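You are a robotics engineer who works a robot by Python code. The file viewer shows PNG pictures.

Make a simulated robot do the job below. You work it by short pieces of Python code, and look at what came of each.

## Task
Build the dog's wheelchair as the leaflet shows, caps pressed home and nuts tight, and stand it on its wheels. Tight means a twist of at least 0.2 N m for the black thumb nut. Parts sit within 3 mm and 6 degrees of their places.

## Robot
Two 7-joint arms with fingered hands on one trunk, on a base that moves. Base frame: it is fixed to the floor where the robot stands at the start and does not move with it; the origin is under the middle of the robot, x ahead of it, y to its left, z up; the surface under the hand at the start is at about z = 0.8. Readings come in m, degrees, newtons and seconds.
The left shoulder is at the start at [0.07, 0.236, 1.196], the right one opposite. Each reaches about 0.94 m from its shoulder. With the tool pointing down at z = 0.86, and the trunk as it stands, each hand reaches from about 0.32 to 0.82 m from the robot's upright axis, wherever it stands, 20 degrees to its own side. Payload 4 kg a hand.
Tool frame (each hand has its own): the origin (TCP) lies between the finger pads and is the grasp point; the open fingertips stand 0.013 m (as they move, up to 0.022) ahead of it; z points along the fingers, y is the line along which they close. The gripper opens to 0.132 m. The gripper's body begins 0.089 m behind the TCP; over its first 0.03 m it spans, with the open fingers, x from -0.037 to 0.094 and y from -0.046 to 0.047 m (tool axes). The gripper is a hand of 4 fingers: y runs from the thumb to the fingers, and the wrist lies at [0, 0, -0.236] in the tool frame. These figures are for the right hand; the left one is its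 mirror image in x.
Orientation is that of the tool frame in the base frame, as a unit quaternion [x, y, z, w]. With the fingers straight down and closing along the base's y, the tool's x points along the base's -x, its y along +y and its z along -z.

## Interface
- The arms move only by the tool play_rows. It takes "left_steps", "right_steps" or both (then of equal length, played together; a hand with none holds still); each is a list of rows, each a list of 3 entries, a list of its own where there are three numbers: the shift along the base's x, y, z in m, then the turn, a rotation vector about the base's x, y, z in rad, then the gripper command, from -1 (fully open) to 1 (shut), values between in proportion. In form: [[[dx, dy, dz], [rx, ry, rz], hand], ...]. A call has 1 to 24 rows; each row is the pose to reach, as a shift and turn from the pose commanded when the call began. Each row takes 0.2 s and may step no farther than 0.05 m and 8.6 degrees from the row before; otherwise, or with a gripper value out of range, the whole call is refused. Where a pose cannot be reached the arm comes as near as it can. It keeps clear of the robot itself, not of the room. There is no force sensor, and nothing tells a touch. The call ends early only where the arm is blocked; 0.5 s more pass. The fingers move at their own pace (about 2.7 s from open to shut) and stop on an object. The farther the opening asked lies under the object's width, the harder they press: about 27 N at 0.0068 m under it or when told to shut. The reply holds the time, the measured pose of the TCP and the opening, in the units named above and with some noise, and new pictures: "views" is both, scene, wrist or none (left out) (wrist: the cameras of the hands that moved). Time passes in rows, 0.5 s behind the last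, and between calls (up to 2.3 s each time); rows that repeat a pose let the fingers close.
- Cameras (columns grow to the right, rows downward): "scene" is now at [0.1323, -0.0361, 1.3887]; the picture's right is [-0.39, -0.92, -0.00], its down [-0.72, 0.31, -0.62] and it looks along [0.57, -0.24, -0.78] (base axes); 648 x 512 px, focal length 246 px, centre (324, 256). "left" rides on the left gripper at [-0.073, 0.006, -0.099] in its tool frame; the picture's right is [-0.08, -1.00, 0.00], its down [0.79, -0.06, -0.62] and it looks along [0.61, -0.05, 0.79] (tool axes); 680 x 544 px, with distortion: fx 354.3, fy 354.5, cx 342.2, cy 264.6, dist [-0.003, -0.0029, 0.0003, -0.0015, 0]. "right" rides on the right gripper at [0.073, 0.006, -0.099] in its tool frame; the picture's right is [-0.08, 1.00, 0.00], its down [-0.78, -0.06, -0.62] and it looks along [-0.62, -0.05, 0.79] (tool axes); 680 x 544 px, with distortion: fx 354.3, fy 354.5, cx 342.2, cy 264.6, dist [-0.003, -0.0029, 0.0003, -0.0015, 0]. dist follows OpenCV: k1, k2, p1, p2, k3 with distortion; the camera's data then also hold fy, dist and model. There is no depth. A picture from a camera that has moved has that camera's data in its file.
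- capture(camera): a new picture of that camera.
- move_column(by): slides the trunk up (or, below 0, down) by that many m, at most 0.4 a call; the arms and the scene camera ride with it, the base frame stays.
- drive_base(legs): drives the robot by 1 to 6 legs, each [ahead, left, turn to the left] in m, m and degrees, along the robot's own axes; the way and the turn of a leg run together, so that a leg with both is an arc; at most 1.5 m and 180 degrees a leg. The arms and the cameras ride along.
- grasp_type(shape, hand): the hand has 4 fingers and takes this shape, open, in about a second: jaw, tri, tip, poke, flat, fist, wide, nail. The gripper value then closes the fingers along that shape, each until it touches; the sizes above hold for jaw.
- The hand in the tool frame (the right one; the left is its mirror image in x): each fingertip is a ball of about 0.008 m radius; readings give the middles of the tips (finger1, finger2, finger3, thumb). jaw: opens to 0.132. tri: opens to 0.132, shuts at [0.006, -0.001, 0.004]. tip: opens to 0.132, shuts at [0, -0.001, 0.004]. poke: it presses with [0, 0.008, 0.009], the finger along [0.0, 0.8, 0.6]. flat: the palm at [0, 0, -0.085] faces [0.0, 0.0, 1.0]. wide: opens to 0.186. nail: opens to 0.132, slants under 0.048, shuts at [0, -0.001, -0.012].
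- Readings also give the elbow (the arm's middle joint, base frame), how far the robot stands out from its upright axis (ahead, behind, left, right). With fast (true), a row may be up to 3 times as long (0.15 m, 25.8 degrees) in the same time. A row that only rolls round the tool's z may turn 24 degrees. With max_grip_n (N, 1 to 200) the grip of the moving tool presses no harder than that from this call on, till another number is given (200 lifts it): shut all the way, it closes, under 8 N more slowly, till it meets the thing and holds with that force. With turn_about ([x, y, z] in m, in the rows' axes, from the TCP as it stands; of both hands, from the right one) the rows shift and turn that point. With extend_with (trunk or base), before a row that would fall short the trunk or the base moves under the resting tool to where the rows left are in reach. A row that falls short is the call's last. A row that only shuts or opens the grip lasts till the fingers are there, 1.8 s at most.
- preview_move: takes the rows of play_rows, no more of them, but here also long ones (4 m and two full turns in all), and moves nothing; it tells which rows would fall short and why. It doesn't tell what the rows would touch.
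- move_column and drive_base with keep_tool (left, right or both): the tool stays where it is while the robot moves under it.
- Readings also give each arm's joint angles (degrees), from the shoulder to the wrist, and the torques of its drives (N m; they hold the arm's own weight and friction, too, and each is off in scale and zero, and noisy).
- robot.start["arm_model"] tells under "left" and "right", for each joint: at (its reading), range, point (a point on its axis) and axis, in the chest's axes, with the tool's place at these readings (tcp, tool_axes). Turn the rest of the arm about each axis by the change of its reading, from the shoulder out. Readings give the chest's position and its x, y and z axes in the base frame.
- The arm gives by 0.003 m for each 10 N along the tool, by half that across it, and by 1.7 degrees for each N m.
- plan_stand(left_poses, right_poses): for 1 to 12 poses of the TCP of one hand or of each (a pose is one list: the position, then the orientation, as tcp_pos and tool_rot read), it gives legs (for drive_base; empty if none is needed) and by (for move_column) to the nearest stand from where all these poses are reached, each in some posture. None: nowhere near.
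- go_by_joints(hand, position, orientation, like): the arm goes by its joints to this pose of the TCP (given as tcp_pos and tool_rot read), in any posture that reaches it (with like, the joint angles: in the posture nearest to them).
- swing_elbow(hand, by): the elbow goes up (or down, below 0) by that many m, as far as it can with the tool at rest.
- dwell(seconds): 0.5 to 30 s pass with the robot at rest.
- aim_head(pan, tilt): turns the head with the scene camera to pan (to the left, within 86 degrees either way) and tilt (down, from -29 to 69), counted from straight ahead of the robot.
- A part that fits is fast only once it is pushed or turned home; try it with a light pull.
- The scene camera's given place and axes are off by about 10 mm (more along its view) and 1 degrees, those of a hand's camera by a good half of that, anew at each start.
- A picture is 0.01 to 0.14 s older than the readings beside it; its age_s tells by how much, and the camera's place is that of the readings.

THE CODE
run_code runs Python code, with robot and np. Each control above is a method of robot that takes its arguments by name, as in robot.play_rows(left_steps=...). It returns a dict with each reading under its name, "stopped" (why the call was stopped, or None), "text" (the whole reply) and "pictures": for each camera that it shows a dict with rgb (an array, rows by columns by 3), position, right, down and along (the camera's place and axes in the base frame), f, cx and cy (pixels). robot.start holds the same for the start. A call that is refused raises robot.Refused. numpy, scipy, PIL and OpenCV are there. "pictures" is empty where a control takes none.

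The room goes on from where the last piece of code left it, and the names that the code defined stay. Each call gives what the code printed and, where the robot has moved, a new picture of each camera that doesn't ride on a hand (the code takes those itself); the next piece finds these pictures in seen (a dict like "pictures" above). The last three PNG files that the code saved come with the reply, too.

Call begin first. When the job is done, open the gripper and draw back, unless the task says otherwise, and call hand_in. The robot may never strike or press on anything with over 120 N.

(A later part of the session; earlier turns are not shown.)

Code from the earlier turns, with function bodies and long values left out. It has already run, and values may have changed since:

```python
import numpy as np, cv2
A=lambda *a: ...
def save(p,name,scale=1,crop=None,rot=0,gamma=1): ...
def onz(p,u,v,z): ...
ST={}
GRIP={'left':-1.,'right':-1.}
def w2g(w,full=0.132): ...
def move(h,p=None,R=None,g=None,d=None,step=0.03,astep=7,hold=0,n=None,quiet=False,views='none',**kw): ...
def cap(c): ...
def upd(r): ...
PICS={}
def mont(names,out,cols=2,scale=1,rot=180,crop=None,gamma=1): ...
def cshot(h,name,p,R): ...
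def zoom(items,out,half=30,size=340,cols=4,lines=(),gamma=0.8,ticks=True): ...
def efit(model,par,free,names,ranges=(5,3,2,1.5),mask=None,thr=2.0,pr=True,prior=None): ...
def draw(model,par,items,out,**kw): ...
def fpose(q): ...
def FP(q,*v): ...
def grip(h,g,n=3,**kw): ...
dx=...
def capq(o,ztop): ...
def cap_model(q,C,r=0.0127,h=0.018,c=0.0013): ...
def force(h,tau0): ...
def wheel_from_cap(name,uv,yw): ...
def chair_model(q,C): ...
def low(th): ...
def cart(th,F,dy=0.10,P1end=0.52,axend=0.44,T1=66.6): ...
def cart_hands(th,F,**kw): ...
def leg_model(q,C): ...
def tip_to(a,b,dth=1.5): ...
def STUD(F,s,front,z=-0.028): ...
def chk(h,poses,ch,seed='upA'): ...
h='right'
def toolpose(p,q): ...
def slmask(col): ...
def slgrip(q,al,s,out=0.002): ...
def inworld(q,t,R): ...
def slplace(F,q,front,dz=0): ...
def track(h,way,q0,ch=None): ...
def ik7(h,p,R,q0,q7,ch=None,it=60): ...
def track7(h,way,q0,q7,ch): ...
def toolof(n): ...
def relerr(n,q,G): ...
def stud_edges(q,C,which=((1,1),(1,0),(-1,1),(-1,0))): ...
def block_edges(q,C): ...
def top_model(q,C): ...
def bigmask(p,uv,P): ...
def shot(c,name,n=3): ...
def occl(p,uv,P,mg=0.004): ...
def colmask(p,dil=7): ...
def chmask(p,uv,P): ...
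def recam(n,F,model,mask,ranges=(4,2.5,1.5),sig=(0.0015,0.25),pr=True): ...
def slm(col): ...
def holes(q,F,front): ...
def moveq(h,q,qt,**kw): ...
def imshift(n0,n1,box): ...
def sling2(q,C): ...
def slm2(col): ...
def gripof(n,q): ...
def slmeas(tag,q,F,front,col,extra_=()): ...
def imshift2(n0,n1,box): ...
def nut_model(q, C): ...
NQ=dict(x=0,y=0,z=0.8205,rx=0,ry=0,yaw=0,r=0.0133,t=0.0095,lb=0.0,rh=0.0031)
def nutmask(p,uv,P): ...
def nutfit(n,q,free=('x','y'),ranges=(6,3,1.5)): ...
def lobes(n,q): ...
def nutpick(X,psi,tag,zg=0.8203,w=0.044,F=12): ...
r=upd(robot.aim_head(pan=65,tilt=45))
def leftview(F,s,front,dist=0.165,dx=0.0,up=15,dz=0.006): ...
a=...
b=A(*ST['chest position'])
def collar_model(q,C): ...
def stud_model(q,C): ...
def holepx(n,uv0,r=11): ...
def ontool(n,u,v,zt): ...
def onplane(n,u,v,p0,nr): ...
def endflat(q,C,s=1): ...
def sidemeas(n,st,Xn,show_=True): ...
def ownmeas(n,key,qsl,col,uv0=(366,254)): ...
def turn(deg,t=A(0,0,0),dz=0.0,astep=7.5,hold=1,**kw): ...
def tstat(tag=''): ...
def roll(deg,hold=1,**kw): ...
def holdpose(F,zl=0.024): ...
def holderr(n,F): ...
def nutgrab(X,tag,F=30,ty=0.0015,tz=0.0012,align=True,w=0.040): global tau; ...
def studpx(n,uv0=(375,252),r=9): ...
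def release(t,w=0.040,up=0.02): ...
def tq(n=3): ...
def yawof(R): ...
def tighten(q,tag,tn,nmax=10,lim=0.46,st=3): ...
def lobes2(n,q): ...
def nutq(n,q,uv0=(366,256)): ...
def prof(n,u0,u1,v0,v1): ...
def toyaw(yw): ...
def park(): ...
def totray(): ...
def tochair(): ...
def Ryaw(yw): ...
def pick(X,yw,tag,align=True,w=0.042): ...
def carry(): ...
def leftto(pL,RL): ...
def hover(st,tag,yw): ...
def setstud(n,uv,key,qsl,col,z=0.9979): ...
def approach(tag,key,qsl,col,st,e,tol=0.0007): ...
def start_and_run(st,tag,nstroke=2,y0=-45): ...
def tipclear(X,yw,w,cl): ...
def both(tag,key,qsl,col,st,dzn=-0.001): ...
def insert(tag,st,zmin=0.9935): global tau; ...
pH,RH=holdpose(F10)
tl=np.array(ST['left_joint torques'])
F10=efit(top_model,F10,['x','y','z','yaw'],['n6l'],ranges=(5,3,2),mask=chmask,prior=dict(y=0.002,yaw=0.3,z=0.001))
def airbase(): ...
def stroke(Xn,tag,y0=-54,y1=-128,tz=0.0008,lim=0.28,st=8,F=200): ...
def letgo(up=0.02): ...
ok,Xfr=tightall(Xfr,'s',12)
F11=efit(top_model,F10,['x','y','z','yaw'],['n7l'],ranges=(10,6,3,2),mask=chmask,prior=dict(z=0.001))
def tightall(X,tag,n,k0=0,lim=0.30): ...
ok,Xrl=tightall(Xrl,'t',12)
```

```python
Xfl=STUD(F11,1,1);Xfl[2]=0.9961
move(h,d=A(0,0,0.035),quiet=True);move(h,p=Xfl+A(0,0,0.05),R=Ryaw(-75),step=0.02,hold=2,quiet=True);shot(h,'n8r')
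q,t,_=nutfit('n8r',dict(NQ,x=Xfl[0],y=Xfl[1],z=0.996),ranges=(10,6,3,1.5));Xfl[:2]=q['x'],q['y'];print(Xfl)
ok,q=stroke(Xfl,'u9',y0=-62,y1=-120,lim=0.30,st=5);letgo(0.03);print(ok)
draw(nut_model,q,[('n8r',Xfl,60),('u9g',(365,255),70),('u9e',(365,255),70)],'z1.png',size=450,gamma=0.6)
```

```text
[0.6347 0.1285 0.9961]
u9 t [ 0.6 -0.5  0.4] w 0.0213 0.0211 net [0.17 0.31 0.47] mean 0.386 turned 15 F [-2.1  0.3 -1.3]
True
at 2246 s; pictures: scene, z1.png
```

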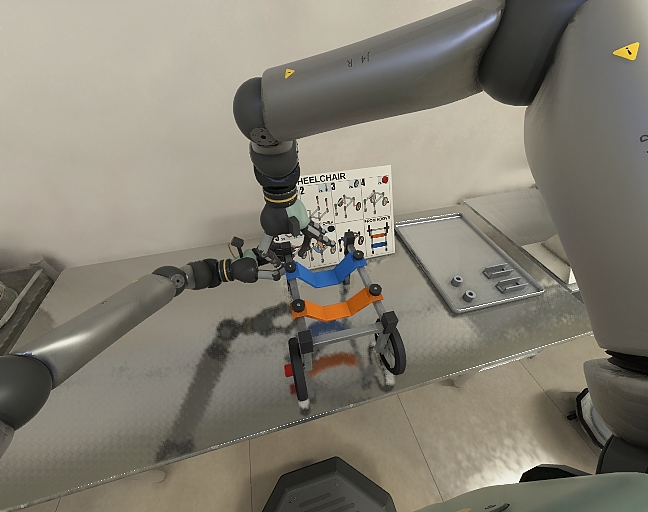

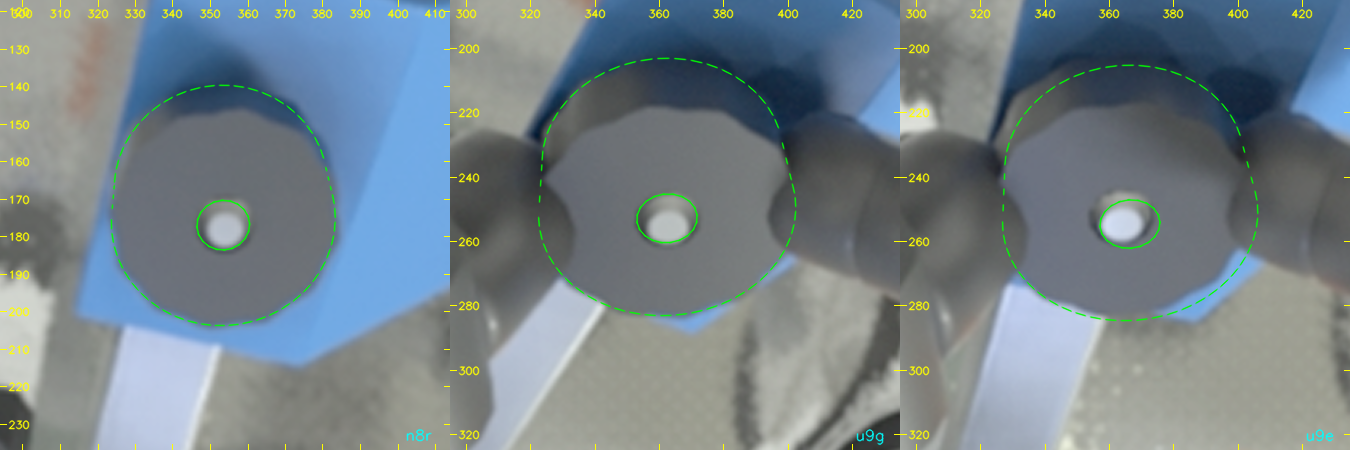

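```python
move(h,d=A(0,0,0.07),step=0.02,quiet=True)
grip('left',w2g(0.052),n=6)
move('left',d=-RH.apply(A(0,0,0.07)),step=0.012,quiet=True,hold=1)
upd(robot.grasp_type(shape='jaw',hand='right'));GRIP[h]=-1
move('left',d=A(-0.10,0.10,0.0),g=-1,step=0.02,hold=8,quiet=True);shot('left','v0l',4)
cshot(h,'v0r',A(0.60,0.045,1.13),Ryaw(-95))
cshot(h,'v1r',A(0.66,0.04,1.08),Ryaw(-95))
FF=efit(top_model,F11,['x','y','z','yaw'],['v0l','v0r','v1r'],ranges=(8,5,3,2),mask=chmask)
FF2=efit(top_model,FF,['x','y','z','yaw','rx','ry'],['v0l','v0r','v1r'],ranges=(3,2),mask=chmask)
zoom([('v0l',(340,272),340)],'z1.png',size=900);zoom([('v0r',(340,200),260),('v1r',(340,200),260)],'z2.png',size=760)
```

```text
grip left 0.0519 [[-0.023, 0.0339, 0.0049], [-0.0001, 0.0342, 0.0051], [0.0229, 0.0345, 0.0045], [0.0005, -0.0349, 0.0021]] [0.7038, 0.1189, 0.9444]
right p [0.6031 0.0448 1.1298] err mm [ 3.1 -0.2 -0.2] rot err [-0.1 -0.1  0.4] w 0.1319 q [136.8, 21.8, -122.5, 96.6, -73.2, 40.7, -109.9] stop None
right p [0.6601 0.0407 1.0804] err mm [0.1 0.7 0.4] rot err [-0.2 -0.1 -0.2] w 0.1319 q [128.9, 16.8, -126.9, 85.1, -69.6, 38.5, -114.8] stop None
n 525 mad px 0.61 {'x': 0.4427, 'y': 0.0557, 'z': 0.97, 'yaw': -4.0013}
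n 538 mad px 0.63 {'x': 0.4426, 'y': 0.0558, 'z': 0.97, 'yaw': -3.9707, 'rx': 0.1873, 'ry': 179.9281}
at 2260 s; pictures: scene, z1.png, z2.png
```

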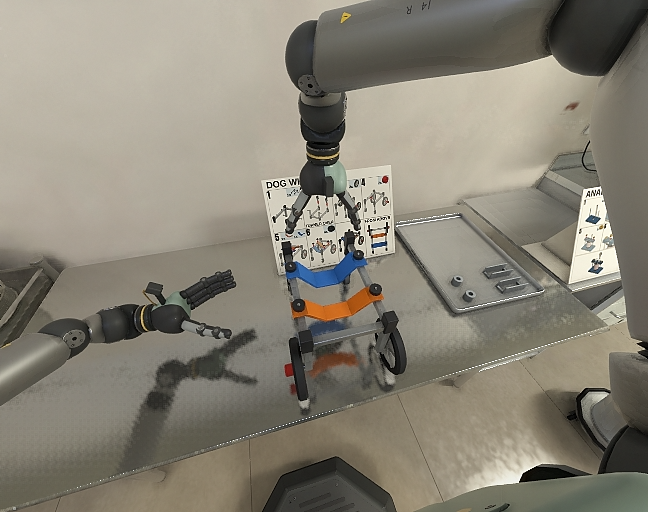

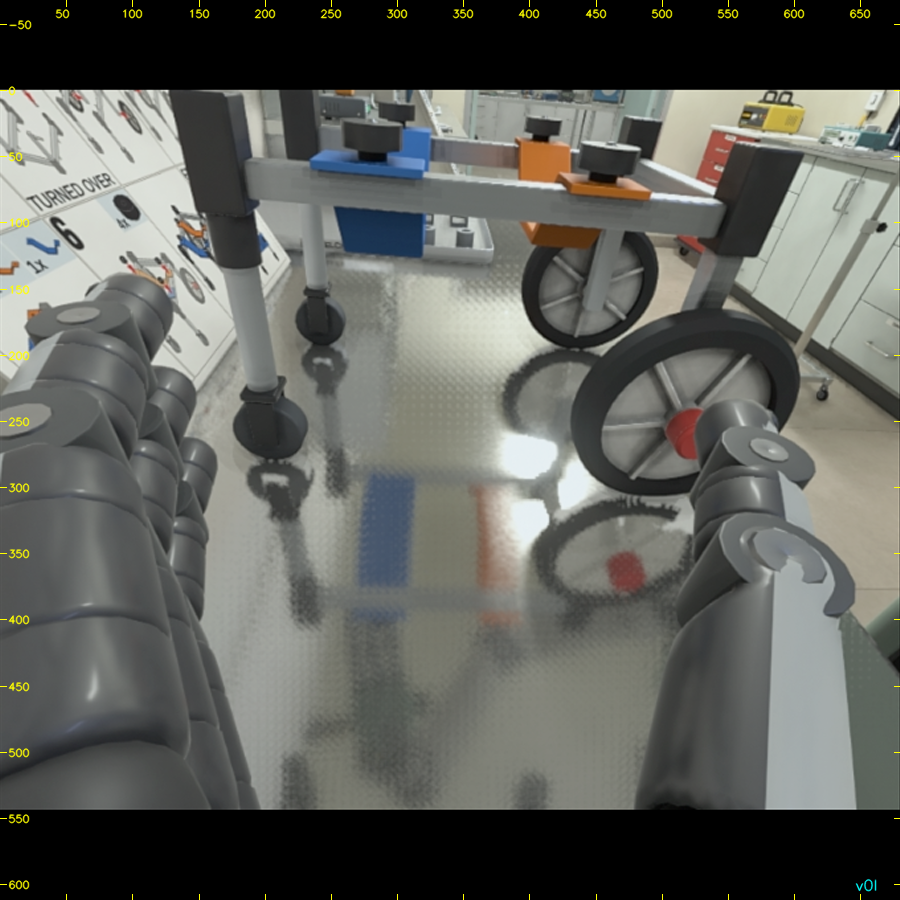

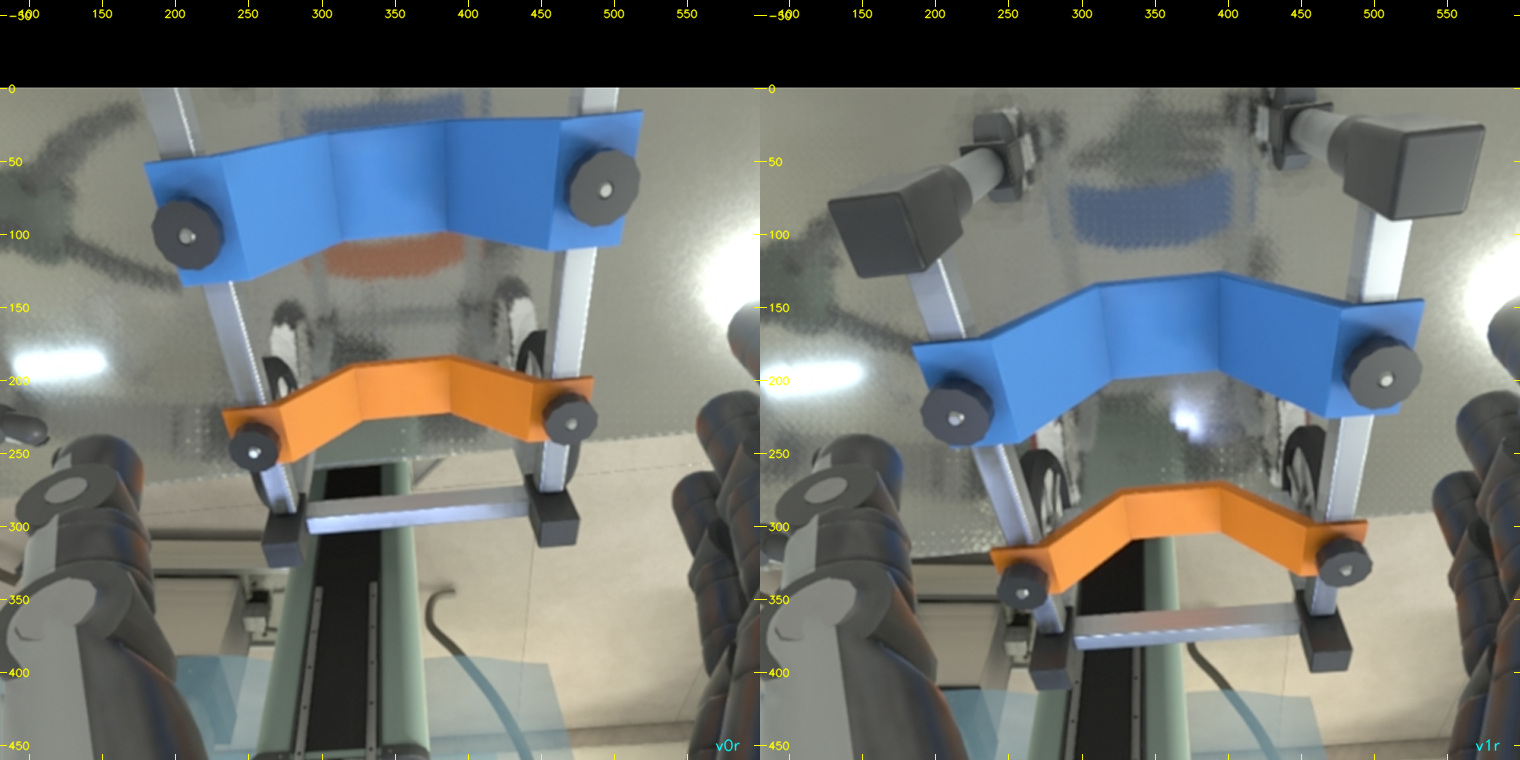

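```python
move(h,d=A(0,0,0.04),quiet=True)
move(h,p=A(0.55,-0.10,1.13),R=Ryaw(-140),step=0.03,quiet=True)
cshot(h,'v2r',A(0.46,-0.10,1.08),Ryaw(-185))
move(h,p=A(0.58,0.0,1.14),R=Ryaw(-230),step=0.03,quiet=True)
cshot(h,'v3r',A(0.69,0.04,1.09),Ryaw(-274))
move('left',d=A(-0.09,0.02,0.03),step=0.02,hold=2,quiet=True);shot('left','v1l',4)
def extra_model(q,C):
    es=[];o,M=fpose(q)
    for s in(1,-1):
        c=FP(q,0,s*0.119,0.1047);es+=cap_model(capq(c,s*M[:,1]),C)
    return es
for n in('v2r','v3r','v1l'): recam(n,FF,top_model,chmask)
allm=lambda _,C:chair_model(FF,C)+extra_model(FF,C)
draw(allm,None,[('v2r',FP(FF,0,-0.12,0.1047),60),('v1l',FP(FF,0,0.12,0.1047),90),('v3r',FP(FF,-0.2555,0.085,0.148),45),('v3r',FP(FF,-0.2555,-0.085,0.148),45),('v1r',FP(FF,-0.2555,0.085,0.148),45),('v1r',FP(FF,-0.2555,-0.085,0.148),45)],'z1.png',size=480,cols=3,gamma=0.7)
mont(['v3r'],'z2.png',cols=1,scale=1.7)
```

```text
right p [ 0.4597 -0.0995  1.0784] err mm [-0.3  0.5 -1.6] rot err [ 0.  -0.   0.2] w 0.1319 q [149.6, 54.7, -130.5, 130.7, -78.5, 30.7, -20.9] stop None
right p [0.6866 0.0398 1.0891] err mm [-3.4 -0.2 -0.9] rot err [0.1 0.1 0.2] w 0.1319 q [125.3, 13.7, -124.7, 74.3, -75.9, 39.4, 55.7] stop None
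n 138 mad px 0.48 {'x': 0.0033, 'y': -0.002, 'z': 0.0014, 'a': 0.0961, 'b': 0.1349, 'c': 0.451}
n 92 mad px 0.36 {'x': 0.0009, 'y': -0.0011, 'z': 0.0006, 'a': 0.0242, 'b': -0.0924, 'c': -0.0258}
n 176 mad px 0.38 {'x': 0.0003, 'y': 0.0012, 'z': -0.0006, 'a': 0.0365, 'b': -0.3579, 'c': -0.1777}
at 2274 s; pictures: scene, z1.png, z2.png
```

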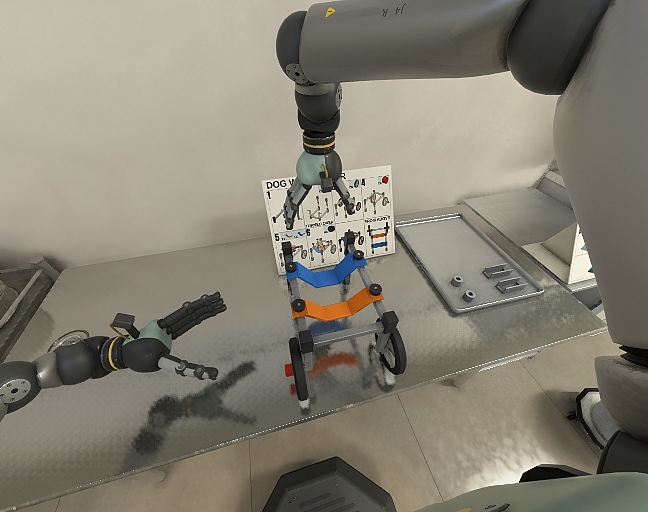

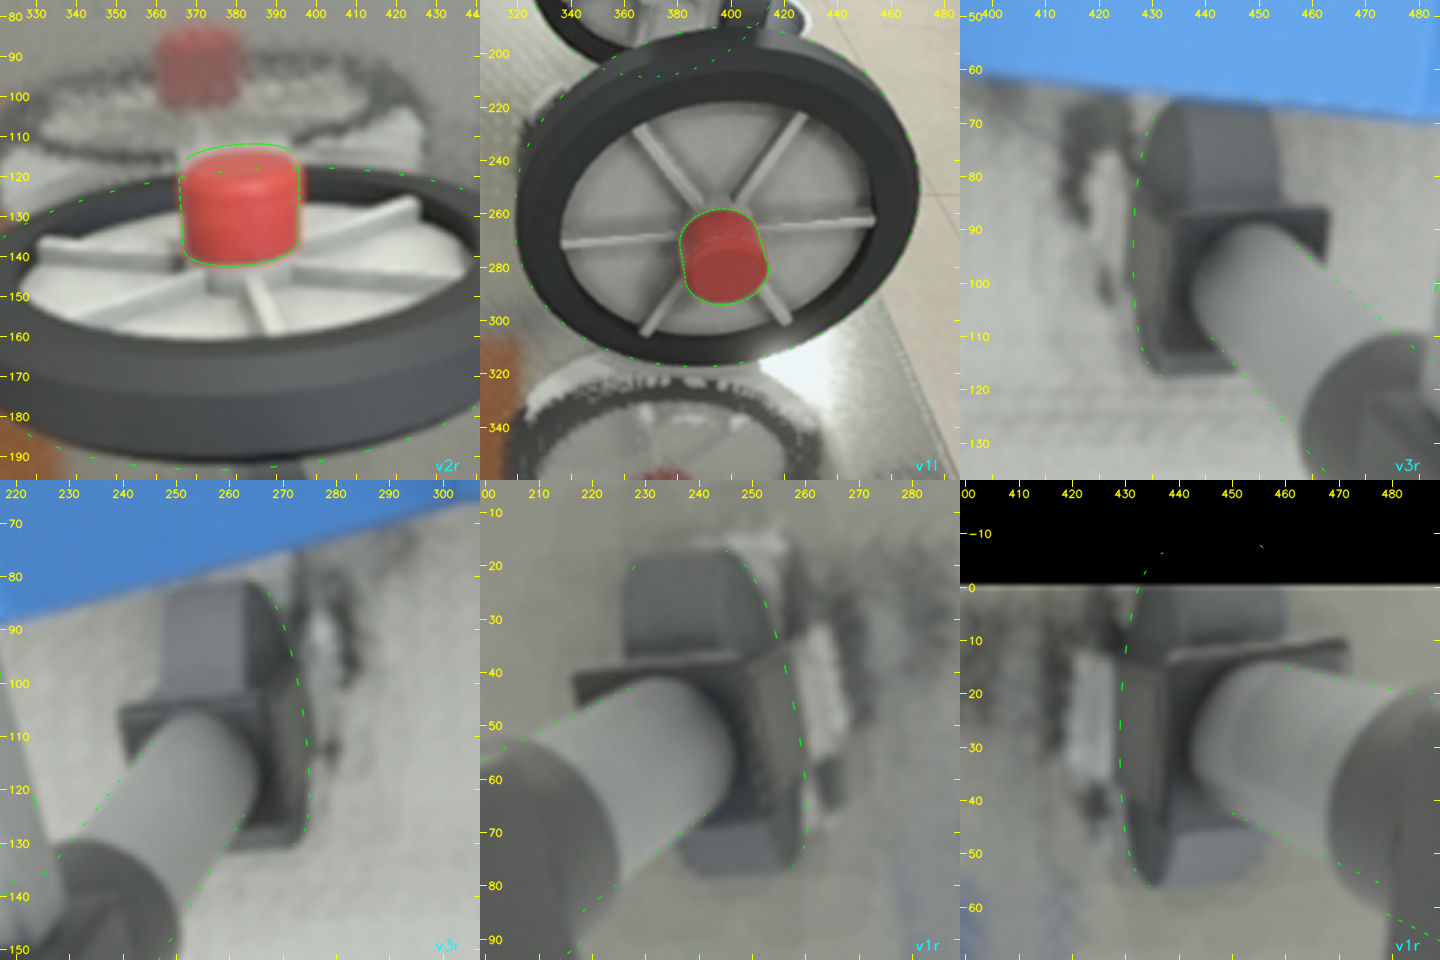

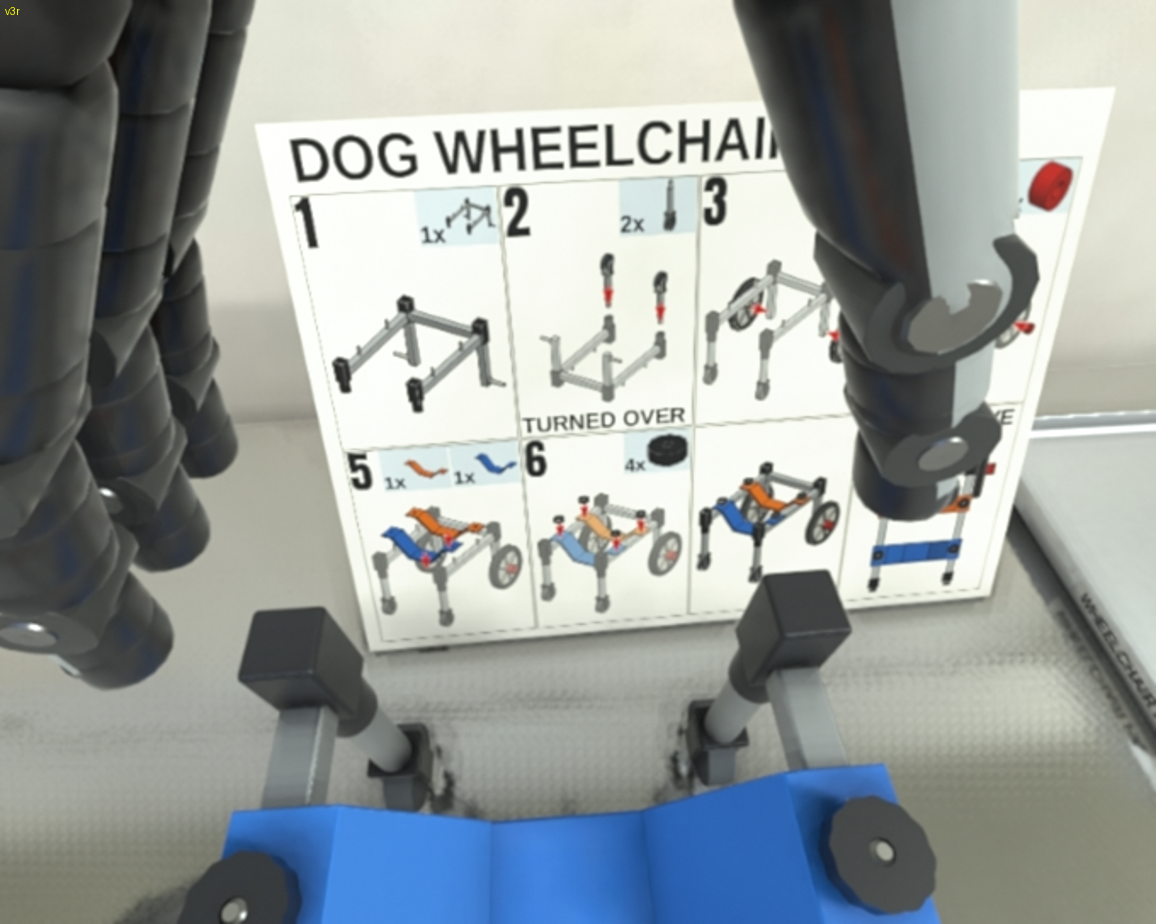

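```python
move(h,p=A(0.66,0.02,1.15),step=0.03,quiet=True)
move(h,p=A(0.58,-0.30,1.13),R=Ryaw(-200),g=-1,step=0.03)
move('left',d=A(0.02,0.12,0.14),g=-1,step=0.03,hold=1)
r=upd(robot.aim_head(pan=-15,tilt=45));a=np.asarray(r['pictures']['scene']['rgb'],float)
upd(robot.dwell(seconds=10));b=np.asarray(cap('scene')['rgb'],float)
(dx,dy),_=cv2.phaseCorrelate(a[230:420,270:420].mean(2).astype(np.float32),b[230:420,270:420].mean(2).astype(np.float32));print('chair shift px',round(dx,2),round(dy,2))
print(ST['left_gripper_width'],ST['right_gripper_width'])
save(b,'z1.png',scale=3,crop=(240,150,580,440))
```

```text
NOTE ['right hand out of reach, approached as far as the arm can: row 11 (row 11: joint 3, 5 at its end (1 is at the shoulder); short by 0.005 m and 1.0 degrees)']
STOPPED None
right p [ 0.5874 -0.2668  1.132 ] err mm [ 7.4 33.2  2. ] rot err [-0.3 -0.2 -7.2] w 0.1319 q [146.7, 44.5, -147.6, 84.6, -82.9, 37.0, -43.3] stop None
Traceback (most recent call last):
  File "code240", line 2, in <module>
    move(h,p=A(0.58,-0.30,1.13),R=Ryaw(-200),g=-1,step=0.03)
    ~~~~^^^^^^^^^^^^^^^^^^^^^^^^^^^^^^^^^^^^^^^^^^^^^^^^^^^^
Short
at 2278 s; pictures: scene
```

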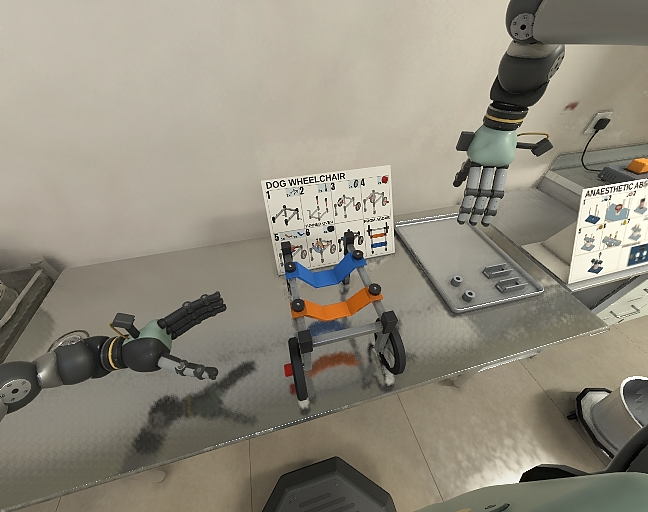

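```python
move('left',d=A(0.02,0.10,0.14),g=-1,step=0.03,hold=1,soft=True)
r=upd(robot.aim_head(pan=-15,tilt=45));upd(robot.dwell(seconds=1));a=np.asarray(cap('scene')['rgb'],float)
upd(robot.dwell(seconds=10));b=np.asarray(cap('scene')['rgb'],float)
(dx,dy),_=cv2.phaseCorrelate(a[230:420,270:420].mean(2).astype(np.float32),b[230:420,270:420].mean(2).astype(np.float32));print('chair shift px',round(dx,2),round(dy,2))
print(ST['left_gripper_width'],ST['right_gripper_width'])
save(b,'z1.png',scale=3,crop=(240,150,580,440))
```

```text
left p [0.5406 0.407  1.1148] err mm [-1.5 -1.1 -0.5] rot err [-0.2  0.2  0.2] w 0.132 q [45.3, 83.2, -58.4, 108.5, -10.5, 67.6, 157.1] stop None
chair shift px -0.01 0.0
0.132 0.1319
at 2292 s; pictures: scene, z1.png
```

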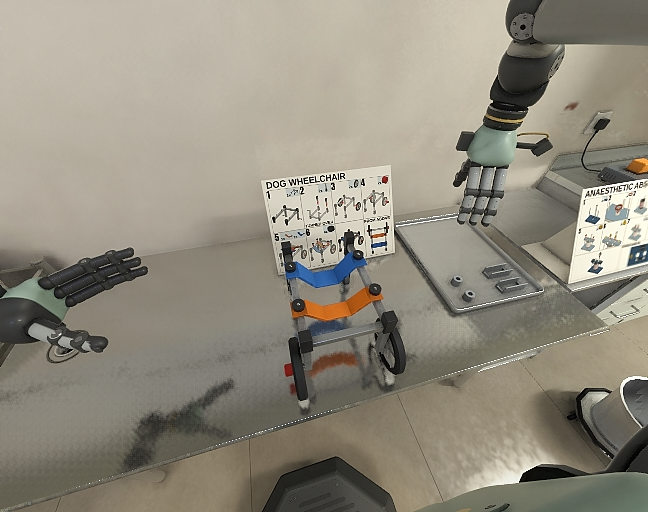

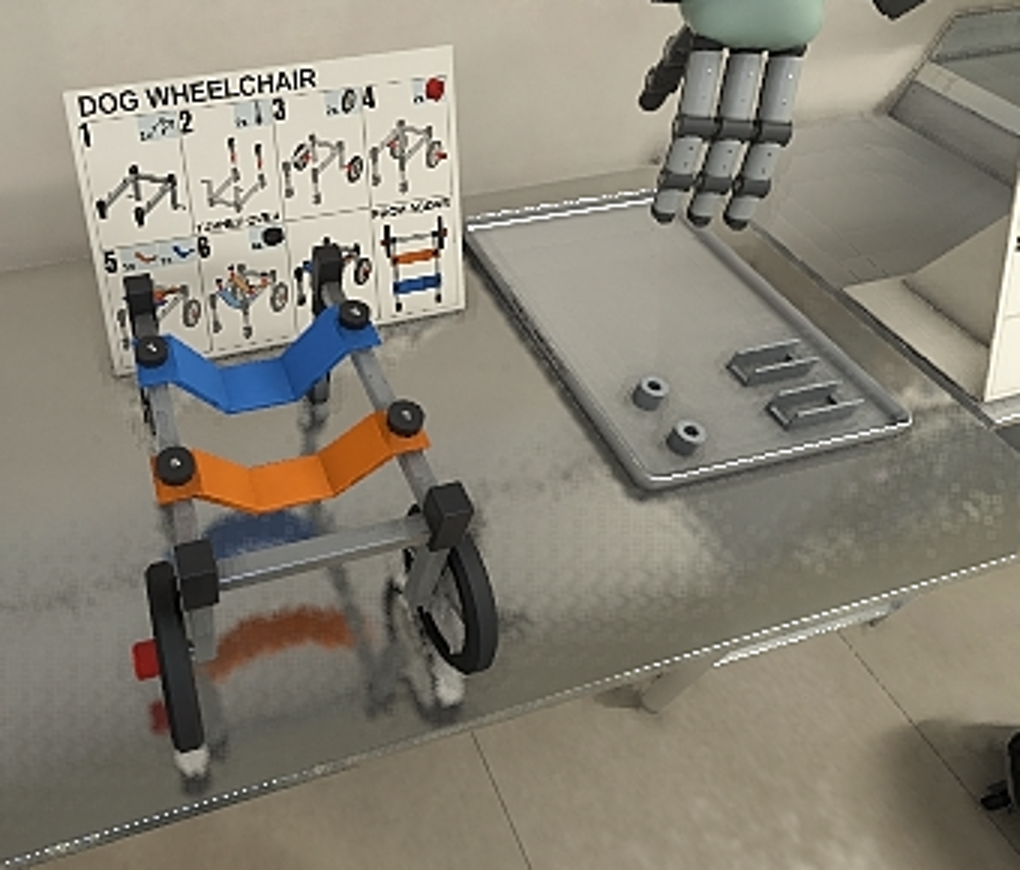

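Request:
hand_in()

```text
Handed in.
```

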